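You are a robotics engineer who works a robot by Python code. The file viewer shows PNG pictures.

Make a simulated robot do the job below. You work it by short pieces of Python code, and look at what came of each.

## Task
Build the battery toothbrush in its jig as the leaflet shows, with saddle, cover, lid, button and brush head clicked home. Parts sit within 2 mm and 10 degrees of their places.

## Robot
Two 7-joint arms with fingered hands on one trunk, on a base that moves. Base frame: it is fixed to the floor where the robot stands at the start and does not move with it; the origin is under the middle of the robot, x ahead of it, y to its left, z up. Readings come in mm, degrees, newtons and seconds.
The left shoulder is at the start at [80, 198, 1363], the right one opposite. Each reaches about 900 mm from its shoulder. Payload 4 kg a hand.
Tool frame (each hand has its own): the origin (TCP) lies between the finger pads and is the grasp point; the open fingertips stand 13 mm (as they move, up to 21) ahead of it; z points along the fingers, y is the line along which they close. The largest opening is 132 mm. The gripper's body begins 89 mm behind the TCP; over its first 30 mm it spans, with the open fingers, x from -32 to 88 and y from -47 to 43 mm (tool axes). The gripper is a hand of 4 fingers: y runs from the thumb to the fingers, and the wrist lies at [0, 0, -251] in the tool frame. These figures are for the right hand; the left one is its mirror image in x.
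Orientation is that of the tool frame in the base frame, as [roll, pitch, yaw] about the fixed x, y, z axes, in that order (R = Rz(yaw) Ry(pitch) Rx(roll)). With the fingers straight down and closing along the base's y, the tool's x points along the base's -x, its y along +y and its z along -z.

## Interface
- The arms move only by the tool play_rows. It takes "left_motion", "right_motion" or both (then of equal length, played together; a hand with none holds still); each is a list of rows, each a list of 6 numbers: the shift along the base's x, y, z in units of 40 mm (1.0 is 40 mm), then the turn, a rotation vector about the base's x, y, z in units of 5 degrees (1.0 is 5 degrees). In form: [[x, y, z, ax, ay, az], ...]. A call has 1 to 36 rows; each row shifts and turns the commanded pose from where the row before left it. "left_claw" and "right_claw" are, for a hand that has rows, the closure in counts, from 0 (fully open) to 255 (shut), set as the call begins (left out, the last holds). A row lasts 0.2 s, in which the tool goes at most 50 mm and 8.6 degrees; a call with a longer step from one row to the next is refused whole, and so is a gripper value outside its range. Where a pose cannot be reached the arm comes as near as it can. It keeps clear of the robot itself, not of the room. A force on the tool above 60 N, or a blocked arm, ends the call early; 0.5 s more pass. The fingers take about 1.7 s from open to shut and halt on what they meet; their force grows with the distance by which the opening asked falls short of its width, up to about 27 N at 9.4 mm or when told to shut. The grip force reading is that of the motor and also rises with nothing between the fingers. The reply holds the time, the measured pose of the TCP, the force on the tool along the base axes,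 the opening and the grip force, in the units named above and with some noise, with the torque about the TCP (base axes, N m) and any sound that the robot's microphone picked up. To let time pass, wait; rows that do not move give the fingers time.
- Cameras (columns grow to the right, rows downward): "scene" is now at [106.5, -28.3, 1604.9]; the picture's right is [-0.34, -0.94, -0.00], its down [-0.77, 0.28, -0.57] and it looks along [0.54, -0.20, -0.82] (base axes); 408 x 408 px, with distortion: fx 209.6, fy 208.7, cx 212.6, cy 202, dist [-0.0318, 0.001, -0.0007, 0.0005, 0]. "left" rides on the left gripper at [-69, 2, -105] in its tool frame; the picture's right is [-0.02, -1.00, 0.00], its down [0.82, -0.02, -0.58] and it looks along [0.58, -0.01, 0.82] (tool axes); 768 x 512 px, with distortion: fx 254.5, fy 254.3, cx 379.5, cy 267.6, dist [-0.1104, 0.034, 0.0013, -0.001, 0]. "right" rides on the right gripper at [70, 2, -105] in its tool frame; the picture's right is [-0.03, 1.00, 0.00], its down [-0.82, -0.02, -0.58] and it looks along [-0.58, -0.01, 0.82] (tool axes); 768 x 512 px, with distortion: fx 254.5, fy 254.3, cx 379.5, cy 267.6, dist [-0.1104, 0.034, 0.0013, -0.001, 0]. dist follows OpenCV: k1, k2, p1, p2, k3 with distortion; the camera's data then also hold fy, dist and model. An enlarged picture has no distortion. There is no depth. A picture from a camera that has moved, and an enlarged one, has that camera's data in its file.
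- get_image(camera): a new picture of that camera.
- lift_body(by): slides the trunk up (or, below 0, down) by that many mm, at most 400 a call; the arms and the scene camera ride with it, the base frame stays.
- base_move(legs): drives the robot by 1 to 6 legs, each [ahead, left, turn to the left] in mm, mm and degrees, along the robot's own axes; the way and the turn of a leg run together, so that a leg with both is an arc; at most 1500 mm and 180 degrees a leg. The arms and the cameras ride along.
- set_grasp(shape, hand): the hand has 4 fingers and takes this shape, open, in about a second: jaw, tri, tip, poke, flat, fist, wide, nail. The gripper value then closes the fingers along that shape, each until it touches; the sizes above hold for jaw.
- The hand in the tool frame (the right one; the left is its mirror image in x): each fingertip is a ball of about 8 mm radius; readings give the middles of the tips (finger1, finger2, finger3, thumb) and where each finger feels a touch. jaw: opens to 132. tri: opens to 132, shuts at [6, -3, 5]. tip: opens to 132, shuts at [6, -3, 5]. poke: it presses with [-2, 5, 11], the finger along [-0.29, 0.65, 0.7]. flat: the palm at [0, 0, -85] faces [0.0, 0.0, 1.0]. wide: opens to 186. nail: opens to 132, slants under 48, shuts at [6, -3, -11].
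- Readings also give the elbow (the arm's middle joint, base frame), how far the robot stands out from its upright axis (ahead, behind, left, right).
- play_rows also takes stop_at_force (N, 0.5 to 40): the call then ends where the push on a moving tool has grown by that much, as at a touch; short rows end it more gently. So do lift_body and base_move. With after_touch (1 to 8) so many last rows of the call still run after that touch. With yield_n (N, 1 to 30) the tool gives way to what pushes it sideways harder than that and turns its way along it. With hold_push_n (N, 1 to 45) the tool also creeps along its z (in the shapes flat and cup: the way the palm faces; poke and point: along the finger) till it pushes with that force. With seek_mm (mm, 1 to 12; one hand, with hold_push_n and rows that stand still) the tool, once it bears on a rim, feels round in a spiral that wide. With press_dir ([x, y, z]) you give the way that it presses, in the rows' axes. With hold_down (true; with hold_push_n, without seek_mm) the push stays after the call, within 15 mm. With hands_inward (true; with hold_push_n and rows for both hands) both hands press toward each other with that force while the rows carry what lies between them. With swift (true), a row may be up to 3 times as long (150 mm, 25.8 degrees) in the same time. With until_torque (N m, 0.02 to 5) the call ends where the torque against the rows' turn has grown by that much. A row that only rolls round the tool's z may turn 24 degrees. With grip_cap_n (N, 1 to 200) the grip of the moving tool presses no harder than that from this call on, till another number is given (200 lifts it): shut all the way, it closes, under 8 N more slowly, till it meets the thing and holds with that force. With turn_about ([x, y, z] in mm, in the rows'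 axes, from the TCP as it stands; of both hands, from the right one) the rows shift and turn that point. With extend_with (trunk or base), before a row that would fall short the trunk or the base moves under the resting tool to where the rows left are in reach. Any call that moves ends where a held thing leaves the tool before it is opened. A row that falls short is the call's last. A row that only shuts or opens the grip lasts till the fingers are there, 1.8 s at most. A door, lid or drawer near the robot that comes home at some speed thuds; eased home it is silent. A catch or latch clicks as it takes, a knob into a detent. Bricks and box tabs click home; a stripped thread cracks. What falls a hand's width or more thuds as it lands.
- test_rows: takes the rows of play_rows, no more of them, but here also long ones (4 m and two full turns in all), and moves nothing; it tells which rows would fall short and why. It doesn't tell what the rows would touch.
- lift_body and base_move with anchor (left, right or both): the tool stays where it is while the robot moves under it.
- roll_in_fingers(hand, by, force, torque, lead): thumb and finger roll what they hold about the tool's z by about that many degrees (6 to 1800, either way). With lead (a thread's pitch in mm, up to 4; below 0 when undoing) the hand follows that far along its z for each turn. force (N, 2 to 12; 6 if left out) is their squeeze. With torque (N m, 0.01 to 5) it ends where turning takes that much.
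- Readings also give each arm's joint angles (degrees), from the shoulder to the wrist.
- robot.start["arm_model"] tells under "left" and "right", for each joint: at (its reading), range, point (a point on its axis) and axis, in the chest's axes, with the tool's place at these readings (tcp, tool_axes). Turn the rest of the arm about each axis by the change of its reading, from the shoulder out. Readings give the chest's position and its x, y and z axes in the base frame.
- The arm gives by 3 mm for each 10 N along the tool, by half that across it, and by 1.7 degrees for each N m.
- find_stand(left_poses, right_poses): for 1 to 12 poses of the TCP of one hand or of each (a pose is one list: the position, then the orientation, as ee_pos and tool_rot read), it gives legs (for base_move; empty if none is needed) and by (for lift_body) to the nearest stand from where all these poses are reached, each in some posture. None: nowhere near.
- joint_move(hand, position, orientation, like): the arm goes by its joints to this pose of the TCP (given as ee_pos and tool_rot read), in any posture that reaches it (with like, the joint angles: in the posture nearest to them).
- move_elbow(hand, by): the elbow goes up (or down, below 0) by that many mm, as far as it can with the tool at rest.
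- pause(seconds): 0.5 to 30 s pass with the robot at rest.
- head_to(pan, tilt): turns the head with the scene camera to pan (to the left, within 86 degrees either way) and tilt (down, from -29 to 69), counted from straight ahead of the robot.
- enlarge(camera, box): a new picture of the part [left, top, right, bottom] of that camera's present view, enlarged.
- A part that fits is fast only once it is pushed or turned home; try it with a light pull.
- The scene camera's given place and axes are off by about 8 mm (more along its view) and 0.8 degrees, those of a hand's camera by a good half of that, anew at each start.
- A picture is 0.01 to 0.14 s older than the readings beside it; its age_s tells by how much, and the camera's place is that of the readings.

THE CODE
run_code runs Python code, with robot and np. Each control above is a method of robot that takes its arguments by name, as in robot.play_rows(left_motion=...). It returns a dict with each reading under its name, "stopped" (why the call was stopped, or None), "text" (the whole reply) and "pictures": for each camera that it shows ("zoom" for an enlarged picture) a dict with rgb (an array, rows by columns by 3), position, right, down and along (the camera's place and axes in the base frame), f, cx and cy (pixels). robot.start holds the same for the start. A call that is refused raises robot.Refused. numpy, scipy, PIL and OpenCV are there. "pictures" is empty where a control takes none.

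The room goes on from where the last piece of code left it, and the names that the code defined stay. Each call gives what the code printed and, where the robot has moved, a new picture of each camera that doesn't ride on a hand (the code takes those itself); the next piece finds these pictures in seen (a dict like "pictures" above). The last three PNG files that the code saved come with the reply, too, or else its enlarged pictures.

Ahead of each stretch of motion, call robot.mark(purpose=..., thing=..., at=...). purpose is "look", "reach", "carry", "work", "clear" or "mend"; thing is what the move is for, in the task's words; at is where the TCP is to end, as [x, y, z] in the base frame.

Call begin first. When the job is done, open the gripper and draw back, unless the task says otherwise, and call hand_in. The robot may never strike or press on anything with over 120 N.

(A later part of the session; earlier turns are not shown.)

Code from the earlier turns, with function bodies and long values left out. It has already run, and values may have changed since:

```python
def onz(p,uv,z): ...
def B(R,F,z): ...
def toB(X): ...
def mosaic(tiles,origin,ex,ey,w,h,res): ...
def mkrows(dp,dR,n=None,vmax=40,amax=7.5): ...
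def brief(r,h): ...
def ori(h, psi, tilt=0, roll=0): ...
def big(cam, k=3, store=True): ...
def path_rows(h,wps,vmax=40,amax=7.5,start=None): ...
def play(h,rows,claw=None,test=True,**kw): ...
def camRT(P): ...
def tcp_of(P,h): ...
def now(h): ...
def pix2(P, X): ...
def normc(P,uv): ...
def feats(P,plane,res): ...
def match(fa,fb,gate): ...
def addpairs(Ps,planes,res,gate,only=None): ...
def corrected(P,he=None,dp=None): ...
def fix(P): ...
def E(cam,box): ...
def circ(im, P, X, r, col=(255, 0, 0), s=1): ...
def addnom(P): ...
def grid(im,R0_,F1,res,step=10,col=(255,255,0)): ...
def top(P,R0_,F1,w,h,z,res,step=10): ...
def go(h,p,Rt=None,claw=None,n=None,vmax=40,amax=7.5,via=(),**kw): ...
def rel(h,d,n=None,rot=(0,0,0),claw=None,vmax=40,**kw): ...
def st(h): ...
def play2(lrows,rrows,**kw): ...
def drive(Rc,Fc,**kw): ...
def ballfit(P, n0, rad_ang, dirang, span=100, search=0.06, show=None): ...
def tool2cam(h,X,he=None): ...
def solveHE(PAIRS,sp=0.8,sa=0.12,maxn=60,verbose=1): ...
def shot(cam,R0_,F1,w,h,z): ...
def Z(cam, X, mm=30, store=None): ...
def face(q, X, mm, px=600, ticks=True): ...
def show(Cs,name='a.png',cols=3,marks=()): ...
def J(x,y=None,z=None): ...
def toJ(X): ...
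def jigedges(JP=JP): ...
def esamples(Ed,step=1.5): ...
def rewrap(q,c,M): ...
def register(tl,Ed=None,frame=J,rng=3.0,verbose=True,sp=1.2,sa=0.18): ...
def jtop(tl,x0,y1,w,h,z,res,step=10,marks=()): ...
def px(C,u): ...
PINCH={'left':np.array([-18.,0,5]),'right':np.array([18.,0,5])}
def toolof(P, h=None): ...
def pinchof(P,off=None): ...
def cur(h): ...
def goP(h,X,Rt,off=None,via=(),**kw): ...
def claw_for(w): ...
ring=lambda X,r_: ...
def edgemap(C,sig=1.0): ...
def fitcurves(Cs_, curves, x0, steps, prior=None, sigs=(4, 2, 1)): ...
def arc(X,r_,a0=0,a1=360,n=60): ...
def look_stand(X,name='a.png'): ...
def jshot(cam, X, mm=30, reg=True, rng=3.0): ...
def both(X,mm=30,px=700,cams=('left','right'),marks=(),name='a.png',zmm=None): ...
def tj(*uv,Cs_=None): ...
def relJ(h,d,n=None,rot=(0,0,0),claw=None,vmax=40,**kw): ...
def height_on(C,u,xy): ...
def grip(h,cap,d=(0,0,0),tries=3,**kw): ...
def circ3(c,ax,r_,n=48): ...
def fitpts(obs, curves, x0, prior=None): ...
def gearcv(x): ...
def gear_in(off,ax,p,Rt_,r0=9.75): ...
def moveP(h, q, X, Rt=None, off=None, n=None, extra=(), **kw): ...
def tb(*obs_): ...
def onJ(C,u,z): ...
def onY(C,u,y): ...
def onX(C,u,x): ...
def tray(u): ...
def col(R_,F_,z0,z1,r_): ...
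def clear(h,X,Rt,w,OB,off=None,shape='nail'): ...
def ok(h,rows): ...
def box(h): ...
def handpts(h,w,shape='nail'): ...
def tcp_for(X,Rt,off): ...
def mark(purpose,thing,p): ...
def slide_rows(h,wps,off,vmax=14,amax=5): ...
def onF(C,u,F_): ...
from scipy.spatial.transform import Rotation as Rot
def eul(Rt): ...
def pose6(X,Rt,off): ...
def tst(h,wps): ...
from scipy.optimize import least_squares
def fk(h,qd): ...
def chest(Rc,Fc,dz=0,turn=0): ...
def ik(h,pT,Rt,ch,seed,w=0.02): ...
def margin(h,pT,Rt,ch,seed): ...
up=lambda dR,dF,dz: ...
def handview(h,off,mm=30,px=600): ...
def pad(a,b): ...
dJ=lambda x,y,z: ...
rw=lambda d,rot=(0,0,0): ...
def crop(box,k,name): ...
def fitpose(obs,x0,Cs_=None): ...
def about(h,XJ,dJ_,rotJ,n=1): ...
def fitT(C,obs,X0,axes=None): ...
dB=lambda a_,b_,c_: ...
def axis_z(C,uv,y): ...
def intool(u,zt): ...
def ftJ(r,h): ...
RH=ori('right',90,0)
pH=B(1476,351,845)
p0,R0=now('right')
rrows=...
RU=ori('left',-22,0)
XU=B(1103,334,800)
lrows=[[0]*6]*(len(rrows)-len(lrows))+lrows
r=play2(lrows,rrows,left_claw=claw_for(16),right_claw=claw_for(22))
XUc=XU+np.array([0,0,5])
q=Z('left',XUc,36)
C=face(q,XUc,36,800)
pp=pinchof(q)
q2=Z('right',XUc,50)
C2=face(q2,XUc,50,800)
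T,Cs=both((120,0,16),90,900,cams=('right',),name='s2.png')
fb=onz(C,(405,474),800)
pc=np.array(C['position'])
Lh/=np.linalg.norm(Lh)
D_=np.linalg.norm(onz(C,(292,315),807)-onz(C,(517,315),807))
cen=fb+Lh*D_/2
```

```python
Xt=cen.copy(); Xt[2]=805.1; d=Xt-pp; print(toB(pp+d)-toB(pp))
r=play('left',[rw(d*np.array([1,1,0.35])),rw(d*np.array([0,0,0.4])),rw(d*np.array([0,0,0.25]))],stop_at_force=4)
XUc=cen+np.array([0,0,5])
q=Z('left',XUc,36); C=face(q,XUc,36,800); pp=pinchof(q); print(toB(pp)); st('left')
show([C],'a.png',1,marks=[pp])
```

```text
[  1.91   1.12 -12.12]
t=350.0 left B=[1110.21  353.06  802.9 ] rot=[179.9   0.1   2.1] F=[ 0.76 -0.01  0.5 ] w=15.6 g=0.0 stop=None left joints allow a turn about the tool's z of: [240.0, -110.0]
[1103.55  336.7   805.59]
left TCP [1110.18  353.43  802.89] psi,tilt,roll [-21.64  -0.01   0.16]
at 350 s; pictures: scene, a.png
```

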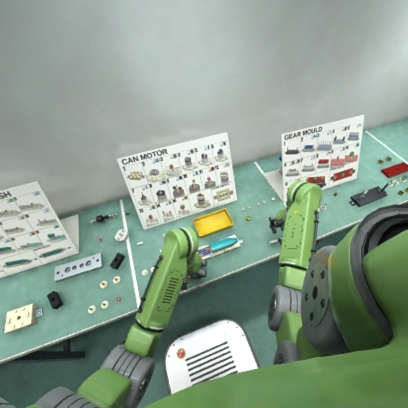

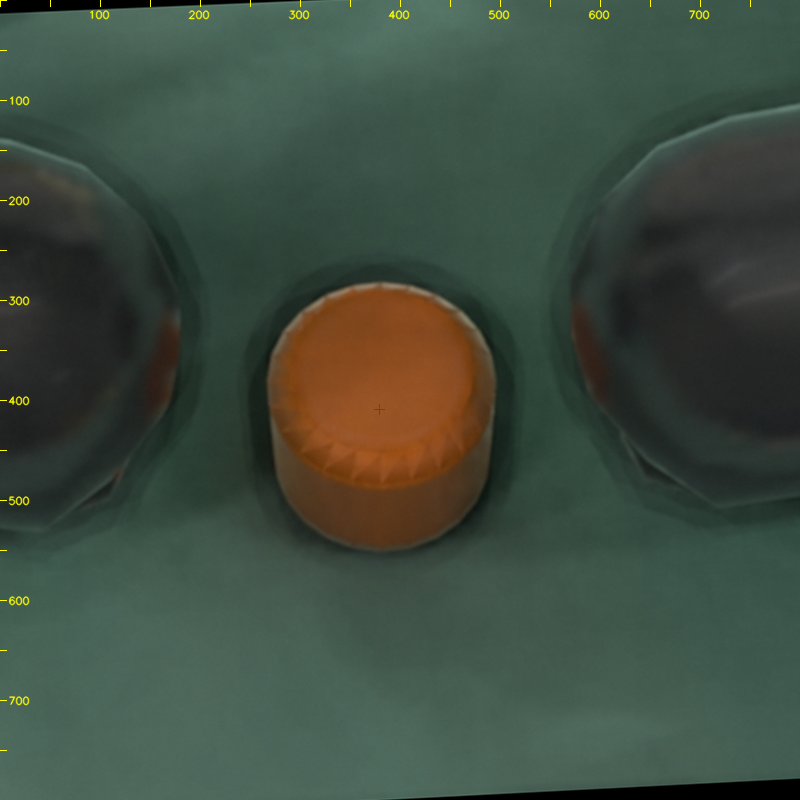

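```python
r=play('left',[rw(Lh*0.55+np.array([0,0,-0.5]))]+[[0]*6]*5,claw=255,grip_cap_n=5)
print(r['left_fingertips'],r.get('left_touch'))
assert r['left_grip_force']>2.0 and r.get('left_touch')
H0=handview('left',(-18,0,-2.7),30,700)
mark('carry','button',tcp_for(J(69.4,0,31.5),RU,PINCH['left']))
r=play('left',[rw((0,0,3)),rw((0,0,7))])
print(r['left_fingertips'],r.get('left_touch'))
H1=handview('left',(-18,0,-2.7),30,700); show([H0,H1],'a.png',2)
```

```text
t=351.8 left B=[1110.06  353.45  802.5 ] rot=[179.9   0.1   2.1] F=[-1.4   0.29  2.3 ] w=2.7 g=5.1 stop=None left joints allow a turn about the tool's z of: [240.0, -110.0]
[[-18.0, 10.9, -11.8], [18.1, 6.0, -11.8], [18.1, -5.0, -11.9], [-17.9, -9.8, -11.0]] [[-17.5, 5.3, -4.4], None, None, [-18.3, -4.9, -4.9]]
t=352.7 left B=[1110.74  352.28  811.4 ] rot=[179.9   0.    2.1] F=[-0.37  0.16  1.  ] w=2.1 g=5.5 stop=None left joints allow a turn about the tool's z of: [240.0, -120.0]
[[-18.0, 10.9, -11.8], [18.1, 6.0, -11.8], [18.1, -5.0, -11.9], [-17.9, -9.8, -11.0]] [[-17.8, 4.9, -3.9], None, None, [-19.3, -4.2, -4.1]]
at 353 s; pictures: scene, a.png
```

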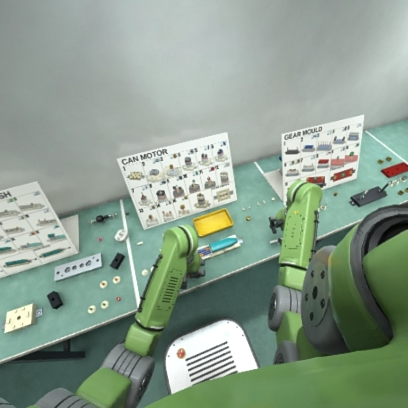

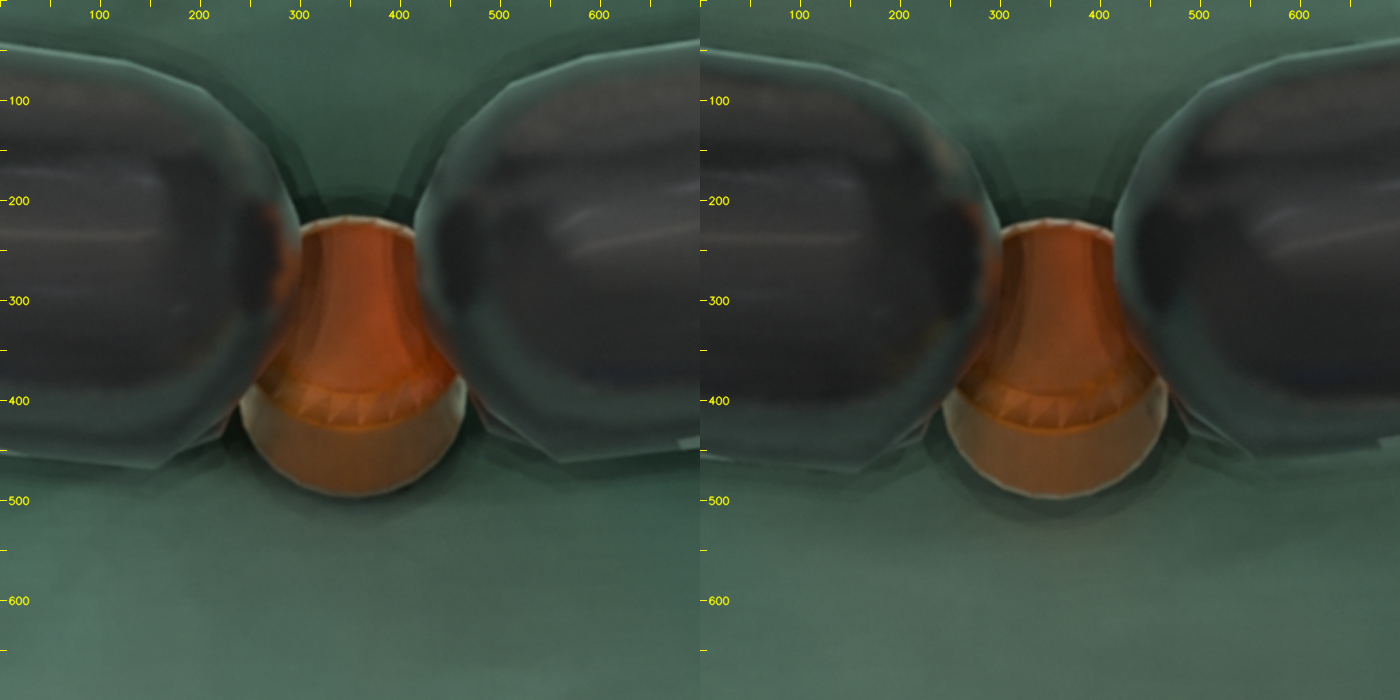

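```python
UOFF=np.array([-18,0.2,2.5])
W=[(tcp_for(B(1125,346,845),RU,UOFF),RU),(tcp_for(J(55,-8,41),RU,UOFF),RU),(tcp_for(J(69.4,0,33),RU,UOFF),RU)]
r=play('left',path_rows('left',W,vmax=24)); print(r.get('left_touch'))
T,Cs=both((69.4,0,31),32,800)
TL=T[0][0]; print(toJ(pinchof(TL,UOFF)))
```

```text
t=355.4 left B=[1233.9  420.8  848.4] rot=[-180.     0.1    1.6] F=[ 0.37 -0.16 -0.1 ] w=2.1 g=5.4 stop=None left joints allow a turn about the tool's z of: [240.0, -110.0]
[[-18.2, 4.9, -3.6], None, None, [-18.9, -5.3, -4.0]]
left reg [ 0.03 -0.1   0.36] [-0.03 -0.09 -0.03] score 0.58 cam [ 48.1  -42.2  133.94]
right reg [-1.32  1.59  0.05] [0.09 0.23 0.04] score 0.47 cam [387.77 -51.68 136.67]
[68.66  2.49 33.91]
at 355 s; pictures: scene, a.png
```

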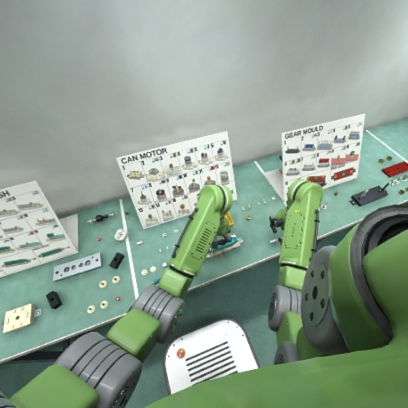

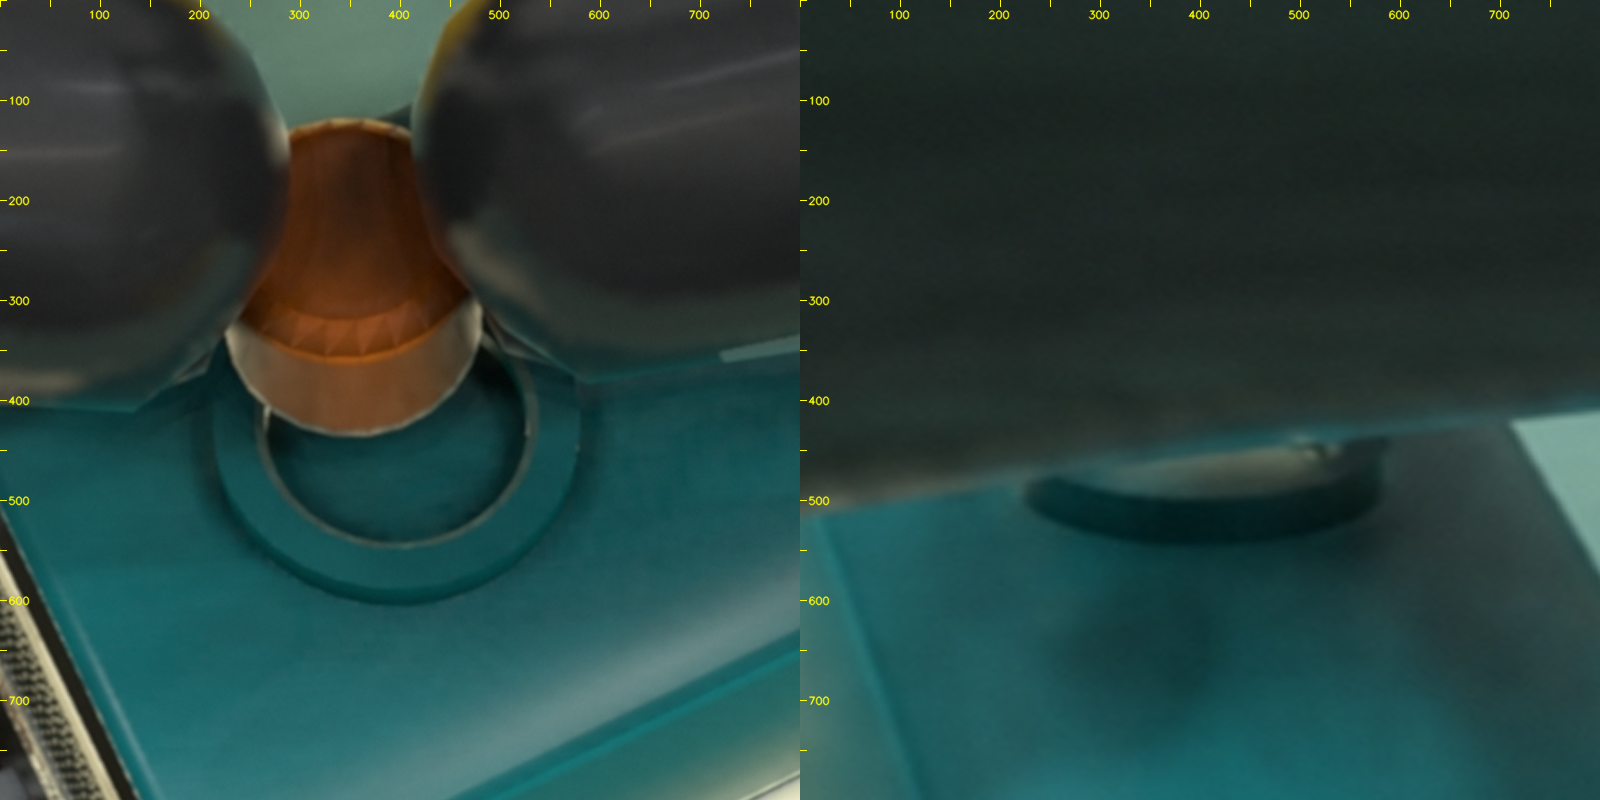

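```python
def circ_from(C,uvs,z):
    P_=np.array([onJ(C,u,z)[:2] for u in uvs]); A_=np.c_[2*P_,np.ones(len(P_))]; s=np.linalg.lstsq(A_,(P_**2).sum(1),rcond=None)[0]
    return np.round(s[:2],2),round(float(np.sqrt(s[2]+s[0]**2+s[1]**2)),2)
zb=toJ(pinchof(TL,UOFF))[2]
rg=circ_from(Cs[0],[(257,420),(300,516),(397,549),(495,517),(538,420)],28.5); print('ring',rg)
bt=circ_from(Cs[0],[(229,345),(270,408),(355,436),(440,407),(481,340)],zb); print('button',bt,zb)
dd=rg[0]-bt[0]; print(dd)
r=play('left',[rw(dJ(dd[0],dd[1],-1.5)),rw(dJ(0,0,-2.7))])
T,Cs=both((69.4,0,29),28,800,cams=('left',))
TL=T[0][0]; print(toJ(pinchof(TL,UOFF)))
```

```text
ring (array([69.44,  0.25]), 5.75)
button (array([68.8 ,  2.72]), 5.05) 33.91126813086135
[ 0.64 -2.47]
t=356.1 left B=[1233.59  418.86  843.8 ] rot=[-180.     0.1    1.7] F=[ 0.06 -0.36  0.2 ] w=2.1 g=5.4 stop=None left joints allow a turn about the tool's z of: [240.0, -110.0]
left reg [-0.3   0.88  0.36] [-0.14 -0.02  0.03] score 0.62 cam [ 48.99 -44.54 129.74]
[69.23 -0.04 29.56]
at 356 s; pictures: scene, a.png
```

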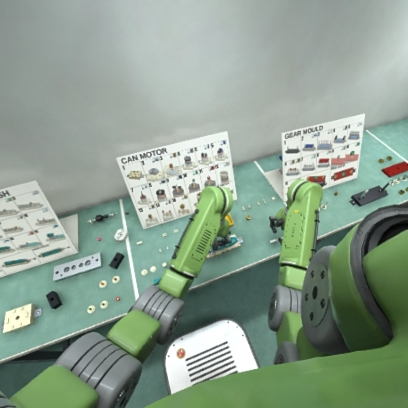

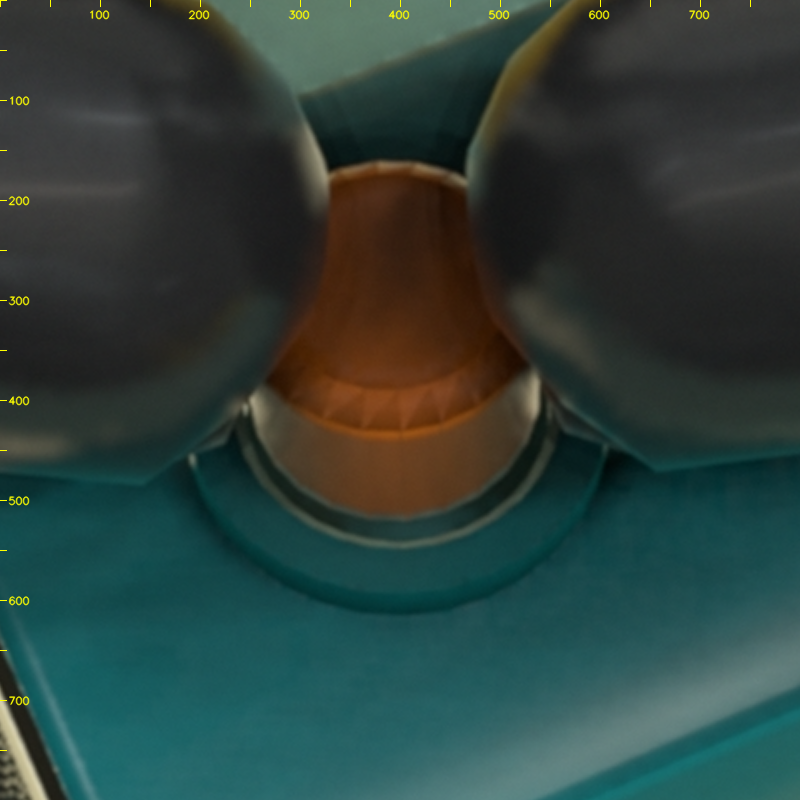

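```python
r=play('left',[rw(dJ(0,0,-1.0))]*5,stop_at_force=3.5); print(r.get('left_touch'))
T,Cs=both((69.4,0,29),28,800,cams=('left',))
TL=T[0][0]; print(toJ(pinchof(TL,UOFF)))
```

```text
t=357.7 left B=[1233.92  418.61  842.  ] rot=[-180.     0.1    1.6] F=[ 0.14 -0.17  0.2 ] w=2.4 g=4.8 stop=stopped in row 5 (left hand): the force on the tool changed by as much as was asked; the commanded pose now lies on the row's line, as far along as the tool got left joints allow a turn about the tool's z of: [240.0, -110.0] | heard: snap | stopped in row 5 (left hand): the force on the tool changed by as much as was asked; the commanded pose now lies on the row's line, as far along as the tool got
[[-18.8, 5.0, -4.7], None, None, [-18.5, -4.0, -3.5]]
left reg [0.47 0.36 1.34] [-0.2  -0.03 -0.12] score 0.6 cam [ 48.29 -43.73 127.31]
[68.82  0.49 27.07]
at 358 s; pictures: scene, a.png
```

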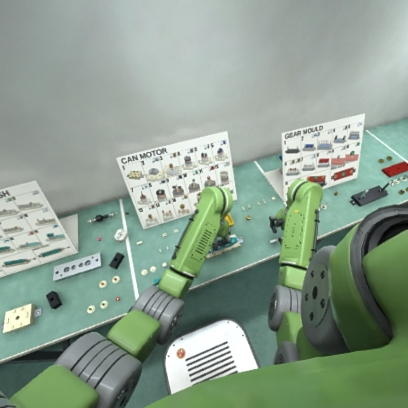

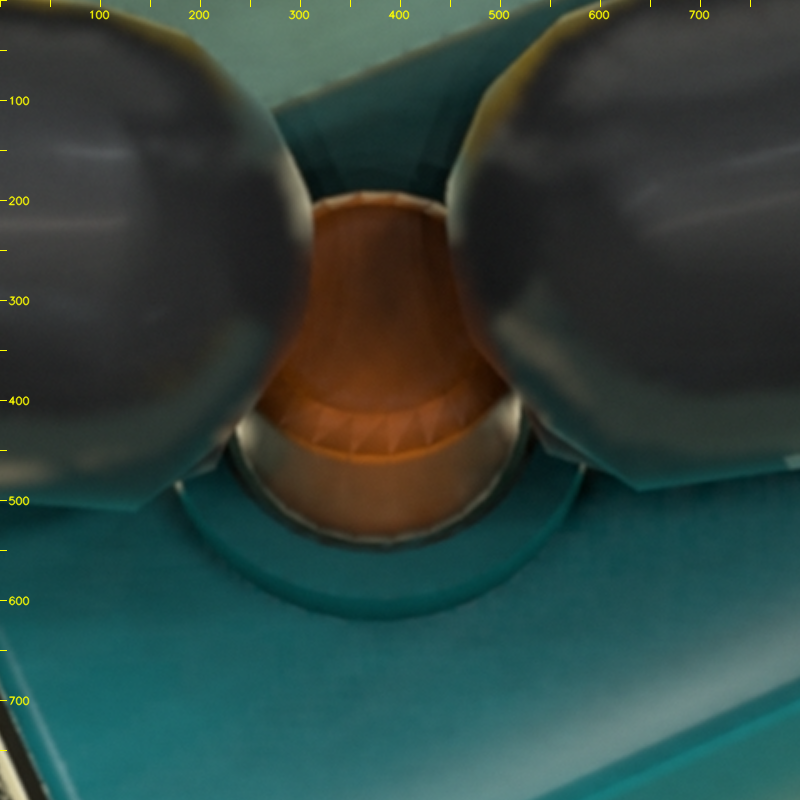

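```python
XL=B(1010,347,808)
qa=Z('scene',XL,130); A1=face(qa,XL,130,800)
XR_=B(810,550,805)
qb=Z('scene',XR_,260); A2=face(qb,XR_,260,800)
show([A1,A2],'s1.png',2)
crop((1440,1640,2380,1950),1.8,'l18.png')
crop((100,1700,560,1980),3,'l16.png')
```

```text
at 358 s; pictures: s1.png, l18.png, l16.png
```

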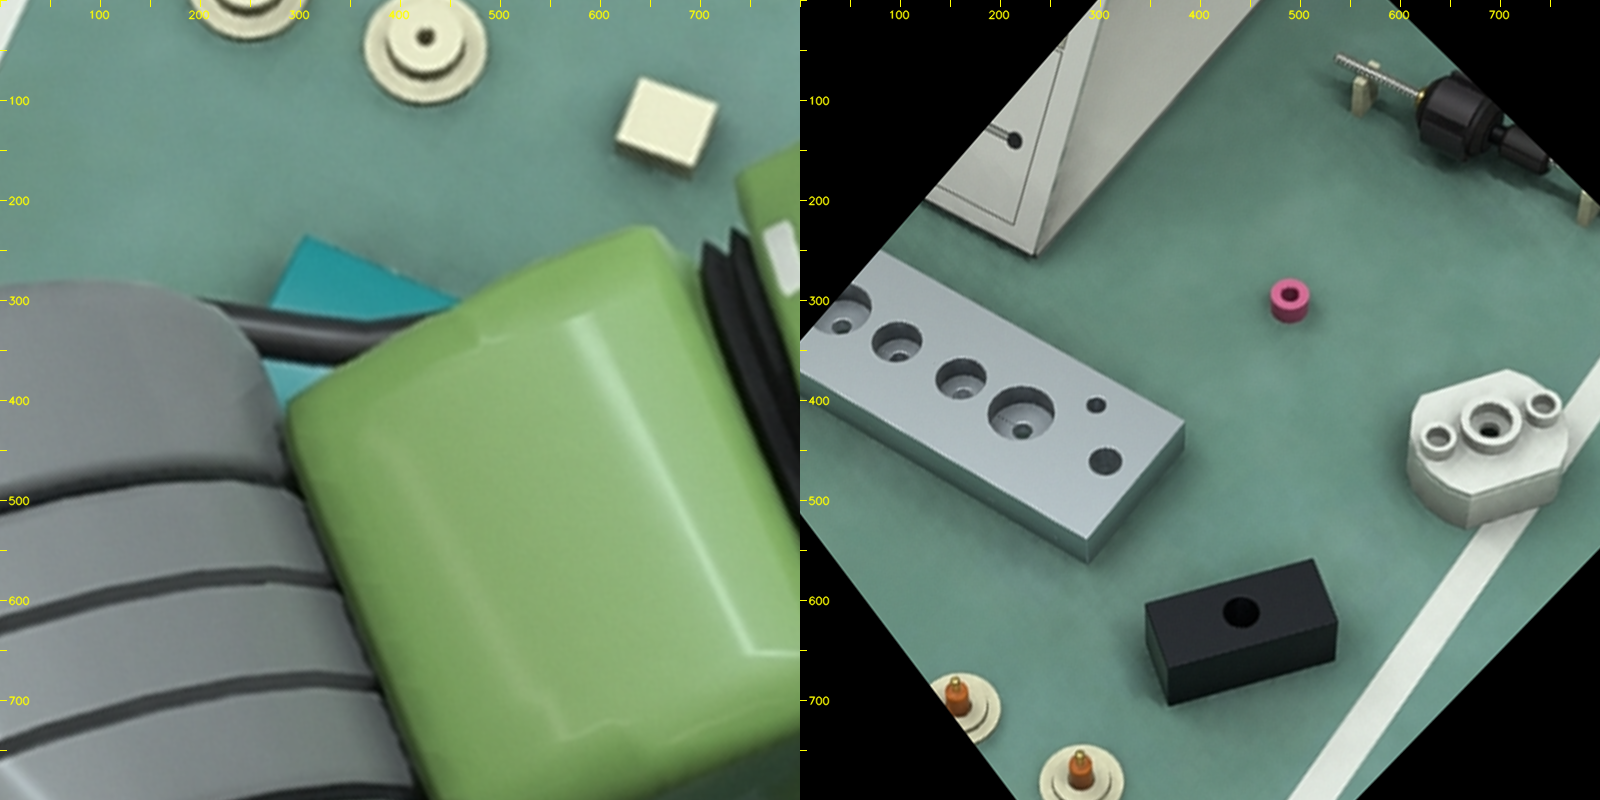

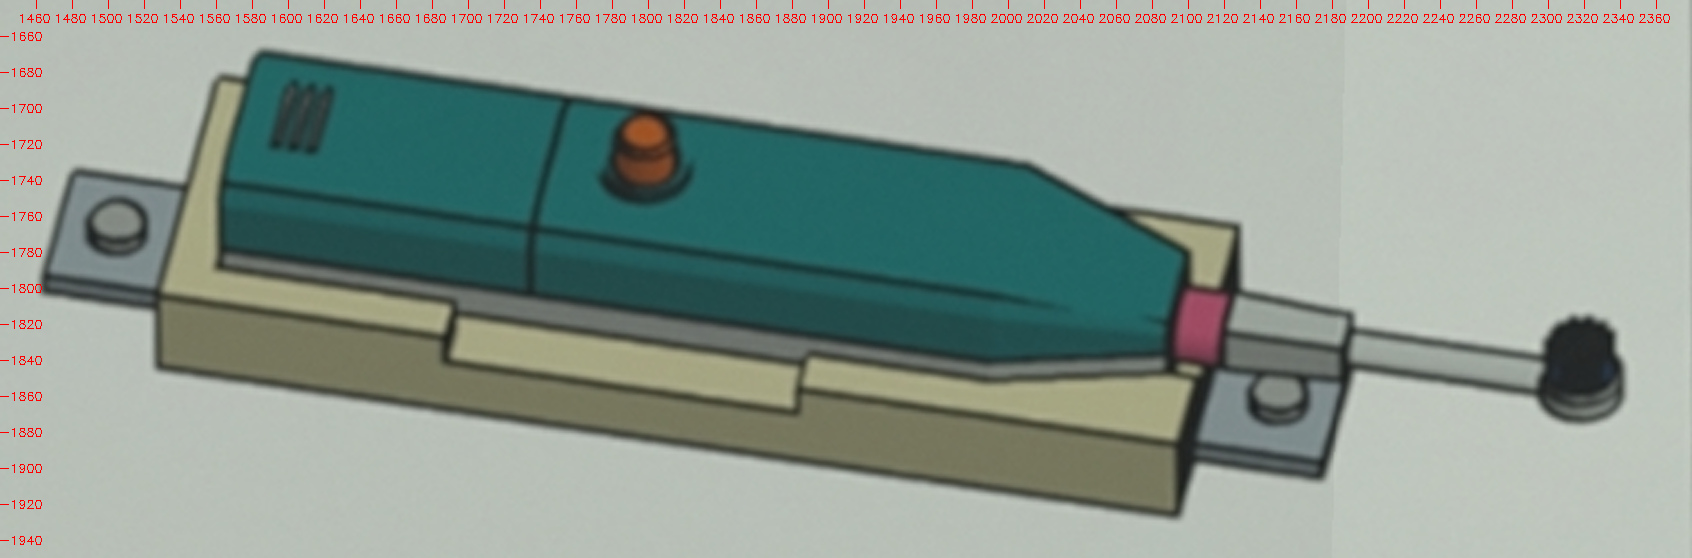

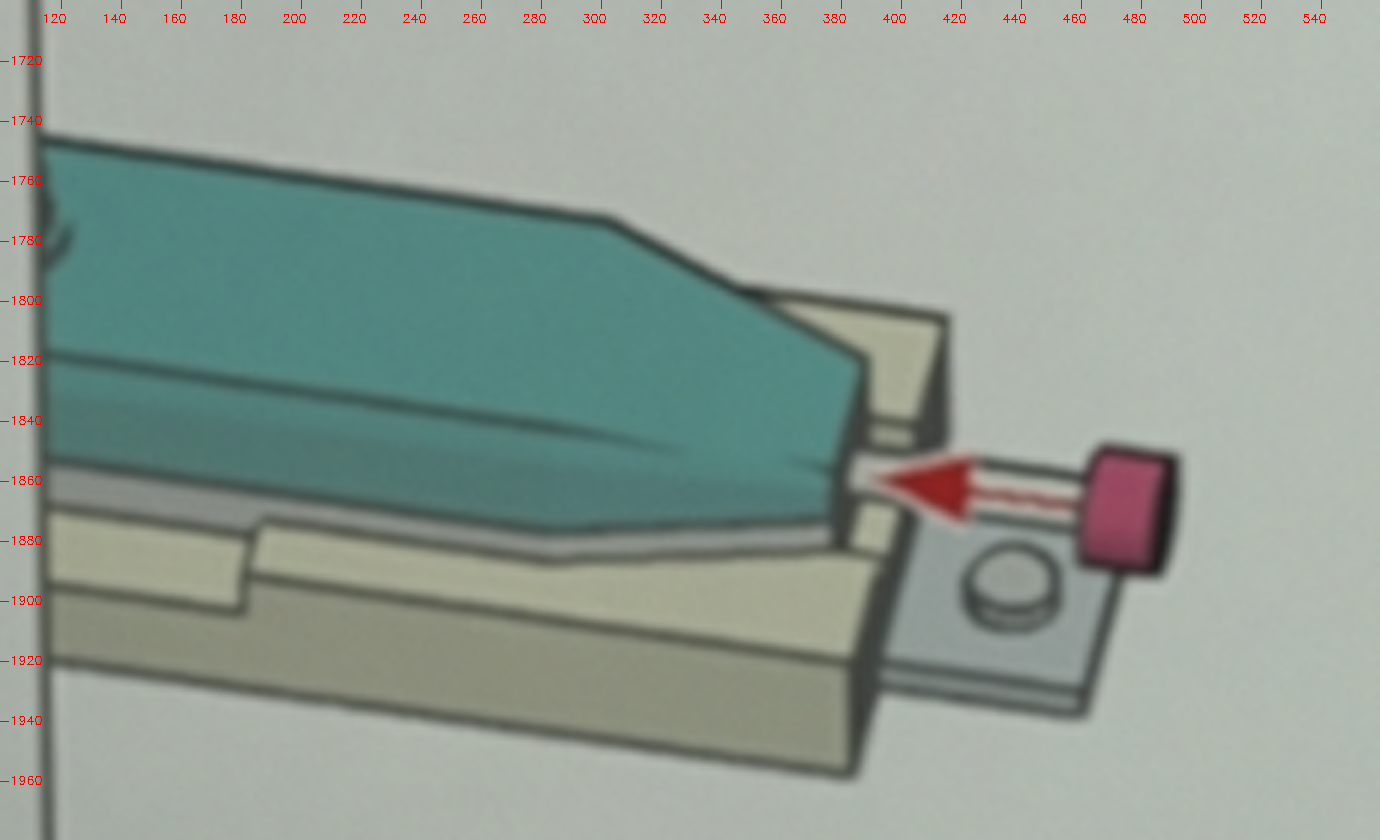

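```python
RLd=ori('left',90,0); pLd=B(1010.5,347.5,824)
mark('clear','button',now('left')[0]+np.array([0,0,12]))
r=play('left',[[0]*6,[0]*6,rw((0,0,1.5))],claw=claw_for(12),grip_cap_n=200)
p0,R0=now('left')
mark('reach','lid',B(1010.5,347.5,798))
rows=path_rows('left',[(p0+np.array([0,0,14]),R0),(B(1120,385,860),ori('left',35,0)),(B(1020,352,848),ori('left',85,0)),(pLd,RLd)],vmax=24,amax=8.4)
r=play('left',rows,claw=claw_for(41)); print(r['left_joint angles'])
XLc=B(1014,347.5,810)
q=Z('left',XLc,100); C=face(q,XLc,100,900); pp=pinchof(q,np.array([0,0,-2.7])); print(toB(pp)); st('left')
show([C],'a.png',1,marks=[np.array([pp[0],pp[1],816])])
T,Cs=both((69.4,0,28),50,700,cams=('right',),name='s2.png')
```

```text
t=359.2 left B=[1232.53  416.71  842.9 ] rot=[-180.     0.1    1.7] F=[ 0.26  0.1  -0.3 ] w=11.5 g=0.1 stop=None left joints allow a turn about the tool's z of: [240.0, -110.0]
t=363.0 left B=[1012.61  347.48  825.3 ] rot=[-179.5   -0.2  113.5] F=[ 0.2  -0.53  0.1 ] w=39.6 g=0.0 stop=None left joints allow a turn about the tool's z of: [330.0, -30.0]
[-25.6, -9.1, 8.5, 115.5, 114.2, 154.7, 139.7]
[1011.22  348.85  827.47]
left TCP [1011.21  348.83  824.77] psi,tilt,roll [89.75  0.2   0.5 ]
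right reg [-1.16  1.71  0.76] [0.06 0.12 0.06] score 0.49 cam [387.62 -51.53 137.48]
at 363 s; pictures: scene, a.png, s2.png
```

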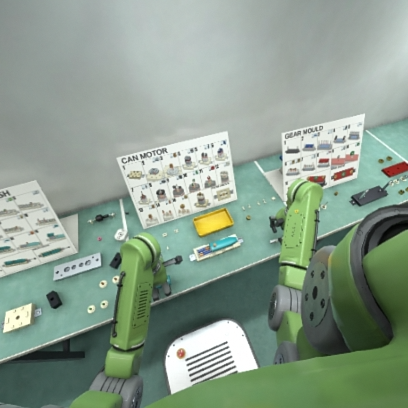

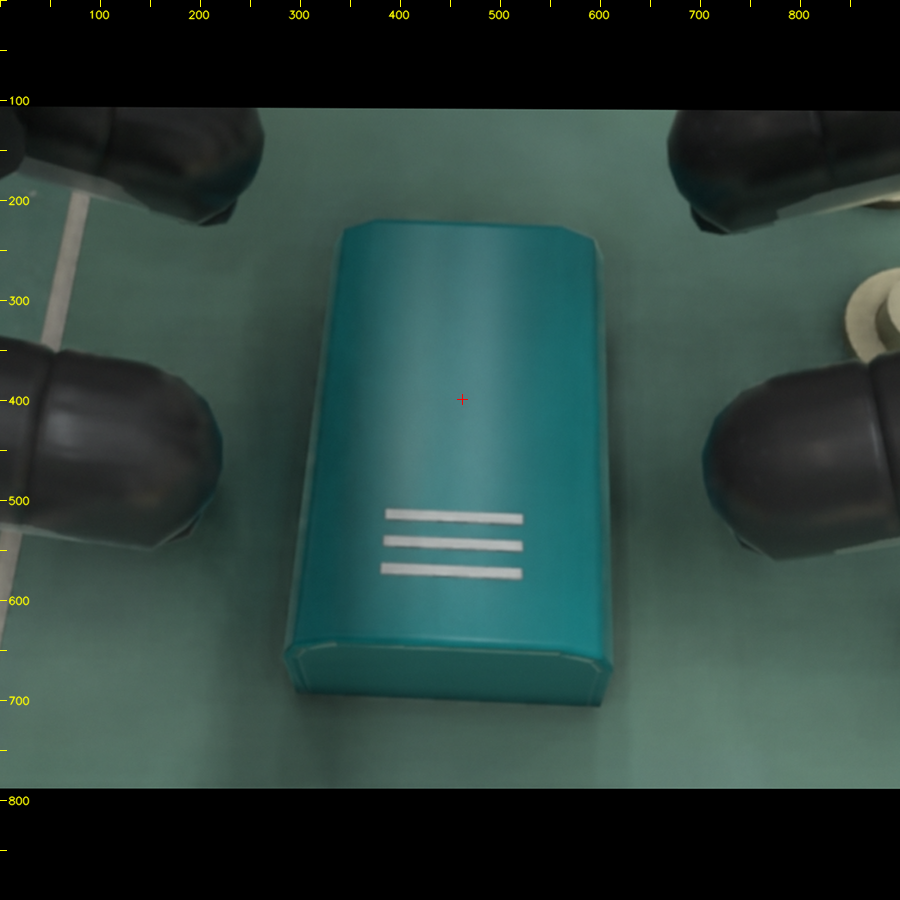

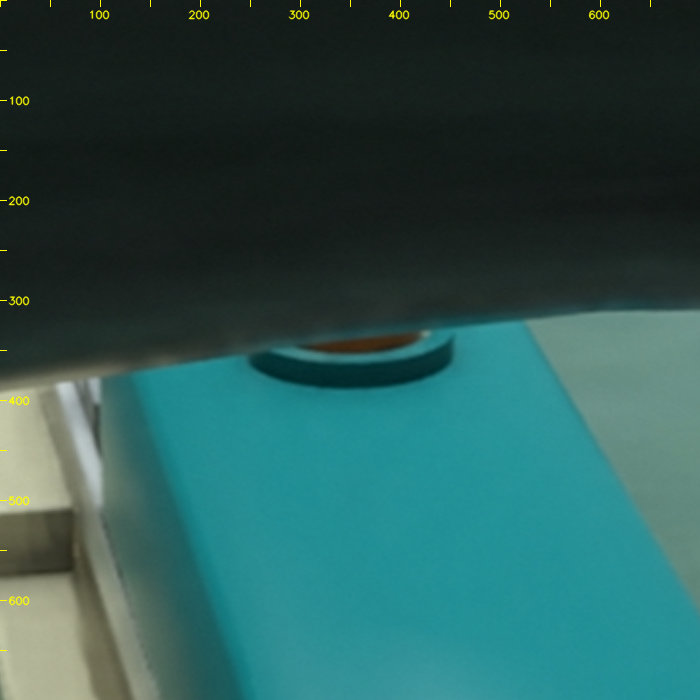

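```python
b1=onz(C,(296,692),800); b2=onz(C,(601,707),800); print(toB(b1),toB(b2),np.linalg.norm(b1-b2))
hh_=height_on(C,(447,647),((b1+b2)/2)[:2]); print(hh_)
f1=toB(onz(C,(377,219),hh_)); f2=toB(onz(C,(558,226),hh_)); print(f1,f2)
s=[toB(onz(C,u,hh_-3)) for u in [(285,650),(612,666),(339,238),(600,248)]]; print(s)
m1=(s[0]+s[1])/2; m2=(s[2]+s[3])/2; angL=np.degrees(np.arctan2(m1[1]-m2[1],m1[0]-m2[0])); print(m1,m2,angL)
```

```text
[1038.65  331.18  800.  ] [1039.97  364.03  800.  ] 32.87769094968472
815.9466723137095
[985.89 338.59 815.95] [986.74 360.06 815.95]
[array([1038.67,  331.57,  812.95]), array([1039.98,  363.64,  812.95]), array([986.3 , 333.85, 812.95]), array([987.53, 365.32, 812.95])]
[1039.32  347.61  812.95] [986.91 349.59 812.95] -2.162567568702537
at 363 s; pictures: none, as the robot has not moved
```

```python
d=B(1013.2,348.6,801.4)-pp; print(toB(pp+d)-toB(pp))
rot=np.array([0,0,-1.95])
rows=[rw(d*np.array([1,1,0.2]),rot),rw(d*np.array([0,0,0.35])),rw(d*np.array([0,0,0.3])),rw(d*np.array([0,0,0.15]))]
r=play('left',rows,stop_at_force=4)
st('left')
r=play('left',[[0]*6]*4,claw=255,grip_cap_n=12)
print(r['left_fingertips'],r.get('left_touch'))
assert r['left_grip_force']>3 and r.get('left_touch')
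mark('carry','lid',J(27,0,8))
r=play('left',[rw((0,0,4)),rw((0,0,8)),rw((0,0,12))])
print(r['left_fingertips'],r.get('left_touch'))
p,Rr=now('left'); Xp=p+Rr.apply((-6,0,-12))
q=Z('left',Xp,100); C=face(q,Xp,100,1000); pp=pinchof(q,np.array([0,0,-2.7])); print(toB(pp))
show([C],'a.png',1)
```

```text
[  1.98  -0.25 -26.07]
t=364.4 left B=[1013.03  348.93  799.2 ] rot=[-179.7   -0.1  111.9] F=[-0.24  0.44  0.1 ] w=39.6 g=0.0 stop=None left joints allow a turn about the tool's z of: [330.0, -20.0]
left TCP [1013.21  349.31  799.61] psi,tilt,roll [88.03  0.16  0.43]
t=365.9 left B=[1012.9   348.88  799.3 ] rot=[-179.7   -0.1  111.9] F=[-0.54  1.    0.4 ] w=28.9 g=11.7 stop=None left joints allow a turn about the tool's z of: [330.0, -20.0]
[[-18.6, 20.3, -12.3], [18.1, 20.9, -11.9], [18.1, -21.5, -11.4], [-17.8, -22.5, -12.6]] [[-18.5, 15.5, -11.7], [18.5, 15.5, -12.5], [17.8, -17.3, -11.5], [-18.6, -17.8, -12.4]]
t=367.0 left B=[1012.71  348.96  823.  ] rot=[-179.8   -0.1  111.9] F=[-1.41 -0.47 -0.2 ] w=28.9 g=11.5 stop=None left joints allow a turn about the tool's z of: [330.0, -30.0]
[[-18.6, 20.3, -12.3], [18.1, 20.9, -11.9], [18.1, -21.5, -11.4], [-17.8, -22.5, -12.6]] [[-18.3, 14.9, -12.7], [18.1, 15.9, -12.6], [17.3, -16.5, -11.2], [-18.6, -17.2, -12.1]]
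[1012.05  347.81  825.84]
at 367 s; pictures: scene, a.png
```

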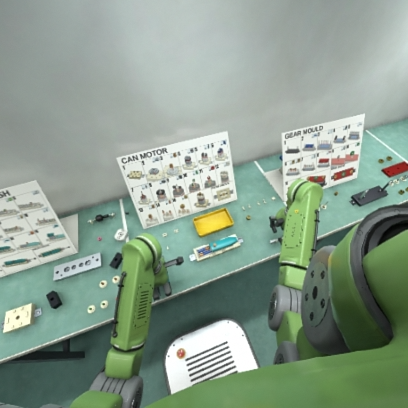

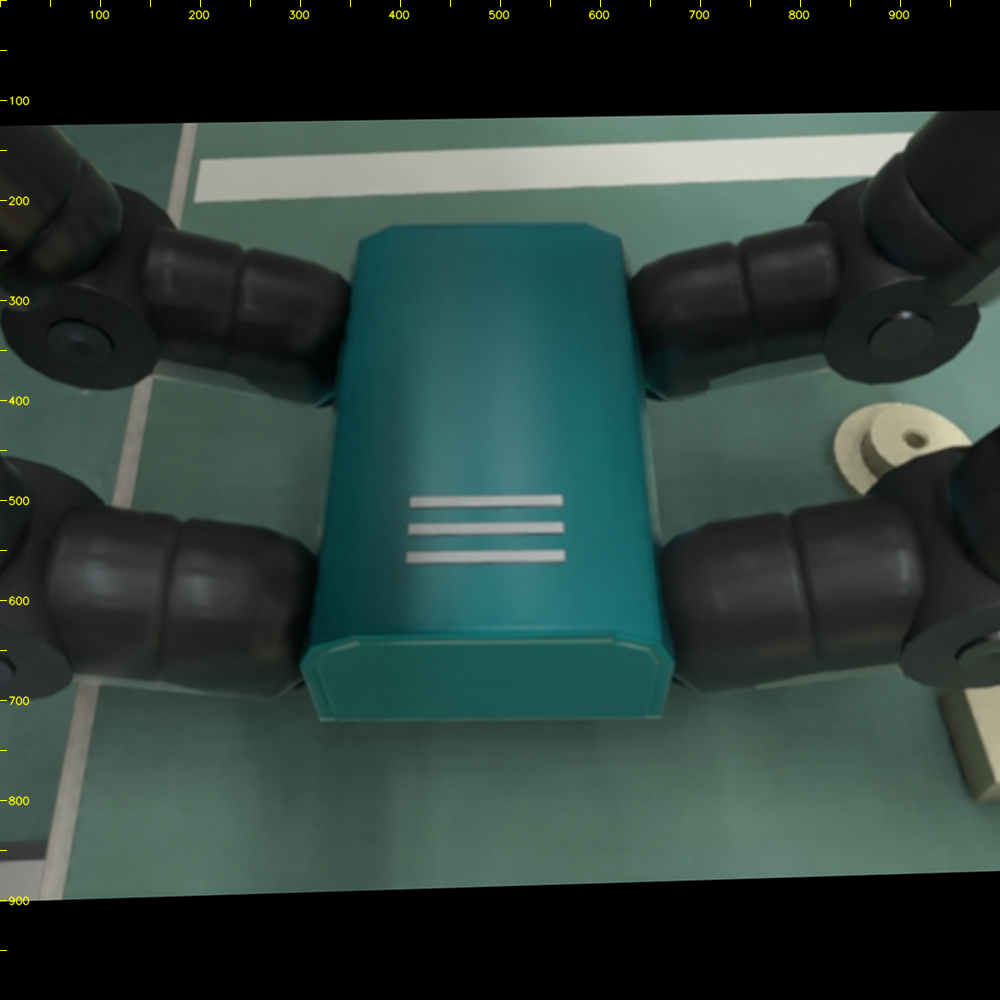

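```python
pT,RT=toolof(q)
def ft_(x):
    Rr=Rot.from_euler('z',x[3],degrees=True); out=[]
    for P_,uv in [((-26.5,16.45,0),(662,719)),((-26.5,-16.45,0),(319,720)),((26.5,10.7,-16),(587,223)),((26.5,-10.7,-16),(392,224)),((-26.5,0,-16),(487,637))]:
        P_=np.array(P_,float)*np.array([1,x4,1])
        out+=list(np.ravel(pix2(C,pT+RT.apply(x[:3]+Rr.apply(P_))))[:2]-np.array(uv))
    return np.array(out)
for x4 in (1,-1):
    s=least_squares(ft_,[0,0,-1,0]); print(x4,np.round(s.x,2),np.sqrt(np.mean(s.fun**2)))
```

```text
1 [ 1.   -0.94 -3.05  0.57] 1.839200322973831
-1 [50.78 -0.75 70.51  0.77] 153.81217964609095
at 367 s; pictures: none, as the robot has not moved
```

```python
DOFF=np.array([1.0,-0.94,-3.05]); RLj=ori('left',-88.6,0)
W=[(tcp_for(B(1035,358,850),ori('left',70,0),DOFF),ori('left',70,0)),(tcp_for(B(1110,385,856),ori('left',-15,0),DOFF),ori('left',-15,0)),(tcp_for(J(18,0,40),RLj,DOFF),RLj),(tcp_for(J(24.5,0,24),RLj,DOFF),RLj)]
r=play('left',path_rows('left',W,vmax=24,amax=8.4)); print(r.get('left_touch'))
T,Cs=both((24,0,24),80,1000,cams=('left',))
TL=T[0][0]; print(toJ(pinchof(TL,DOFF)))
```

```text
t=372.4 left B=[1181.52  399.8   835.2 ] rot=[179.8   0.1 -64.9] F=[ 0.28 -0.34 -0.3 ] w=29.1 g=12.3 stop=None left joints allow a turn about the tool's z of: [170.0, -180.0]
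[[-18.0, 16.2, -11.8], [17.8, 15.3, -11.7], [17.3, -16.5, -10.7], [-18.7, -17.0, -11.9]]
left reg [0.66 0.46 1.19] [0.   0.11 0.02] score 0.55 cam [-43.55  -0.07 119.96]
[24.35  0.07 25.26]
at 372 s; pictures: scene, a.png
```

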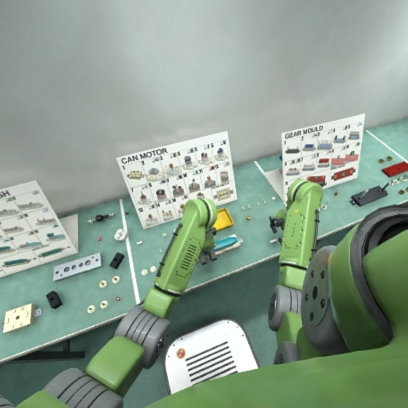

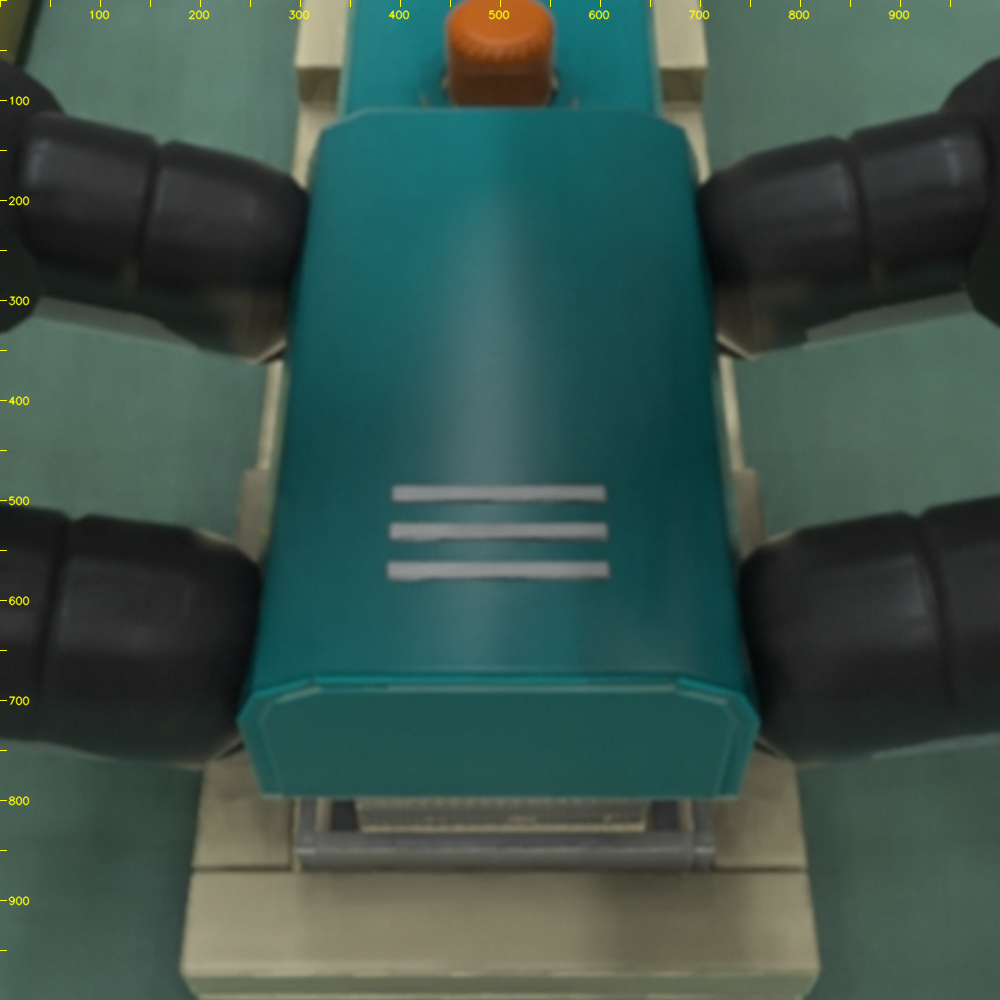

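```python
zb=toJ(pinchof(TL,DOFF))[2]
lr=[onJ(Cs[0],u,zb) for u in [(261,798),(739,799)]]; print('lid rear',lr,np.mean(lr,axis=0))
lf=[onJ(Cs[0],u,zb+16) for u in [(359,108),(648,110)]]; print('lid front top',lf,np.mean(lf,axis=0))
sr=[onJ(Cs[0],u,10) for u in [(297,849),(714,850)]]; print('shell rear',sr,np.mean(sr,axis=0))
cv=[onJ(Cs[0],u,23) for u in [(342,60),(657,60)]]; print('cover',cv,np.mean(cv,axis=0),'button',onJ(Cs[0],(501,22),34.7))
print('contact',[onJ(Cs[0],u,10) for u in [(360,828),(647,828)]])
```

```text
lid rear [array([-2.11, 16.45, 25.26]), array([ -2.15, -16.56,  25.26])] [-2.13 -0.06 25.26]
lid front top [array([50.52, 11.38, 41.26]), array([ 50.3 , -11.96,  41.26])] [50.41 -0.29 41.26]
shell rear [array([ 0.29, 15.87, 10.  ]), array([  0.24, -16.86,  10.  ])] [ 0.26 -0.49 10.  ]
cover [array([79.75, 16.19, 23.  ]), array([ 79.78, -16.08,  23.  ])] [79.77  0.05 23.  ] button [70.31 -0.09 34.7 ]
contact [array([ 2.03, 11.03, 10.  ]), array([  2.05, -11.7 ,  10.  ])]
at 372 s; pictures: none, as the robot has not moved
```

```python
rows=about('left',(24.3,-0.17,25.3),(1.7,-0.15,-3.5),(0,0,0.6),1)+[rw(dJ(0,0,-3)),rw(dJ(0,0,-2.5)),rw(dJ(0,0,-2.3))]
r=play('left',rows,stop_at_force=3.5)
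T,Cs=both((26,0,16),76,1000,cams=('left',))
TL=T[0][0]; print(toJ(pinchof(TL,DOFF)))
```

```text
t=373.5 left B=[1183.24  399.48  822.7 ] rot=[179.7   0.2 -64.3] F=[-0.51  0.33  0.4 ] w=29.1 g=12.3 stop=None left joints allow a turn about the tool's z of: [180.0, -180.0]
left reg [ 0.49 -0.49  1.06] [-0.08  0.1  -0.02] score 0.54 cam [-41.25  -1.26 108.12]
[26.65 -0.53 13.42]
at 374 s; pictures: scene, a.png
```

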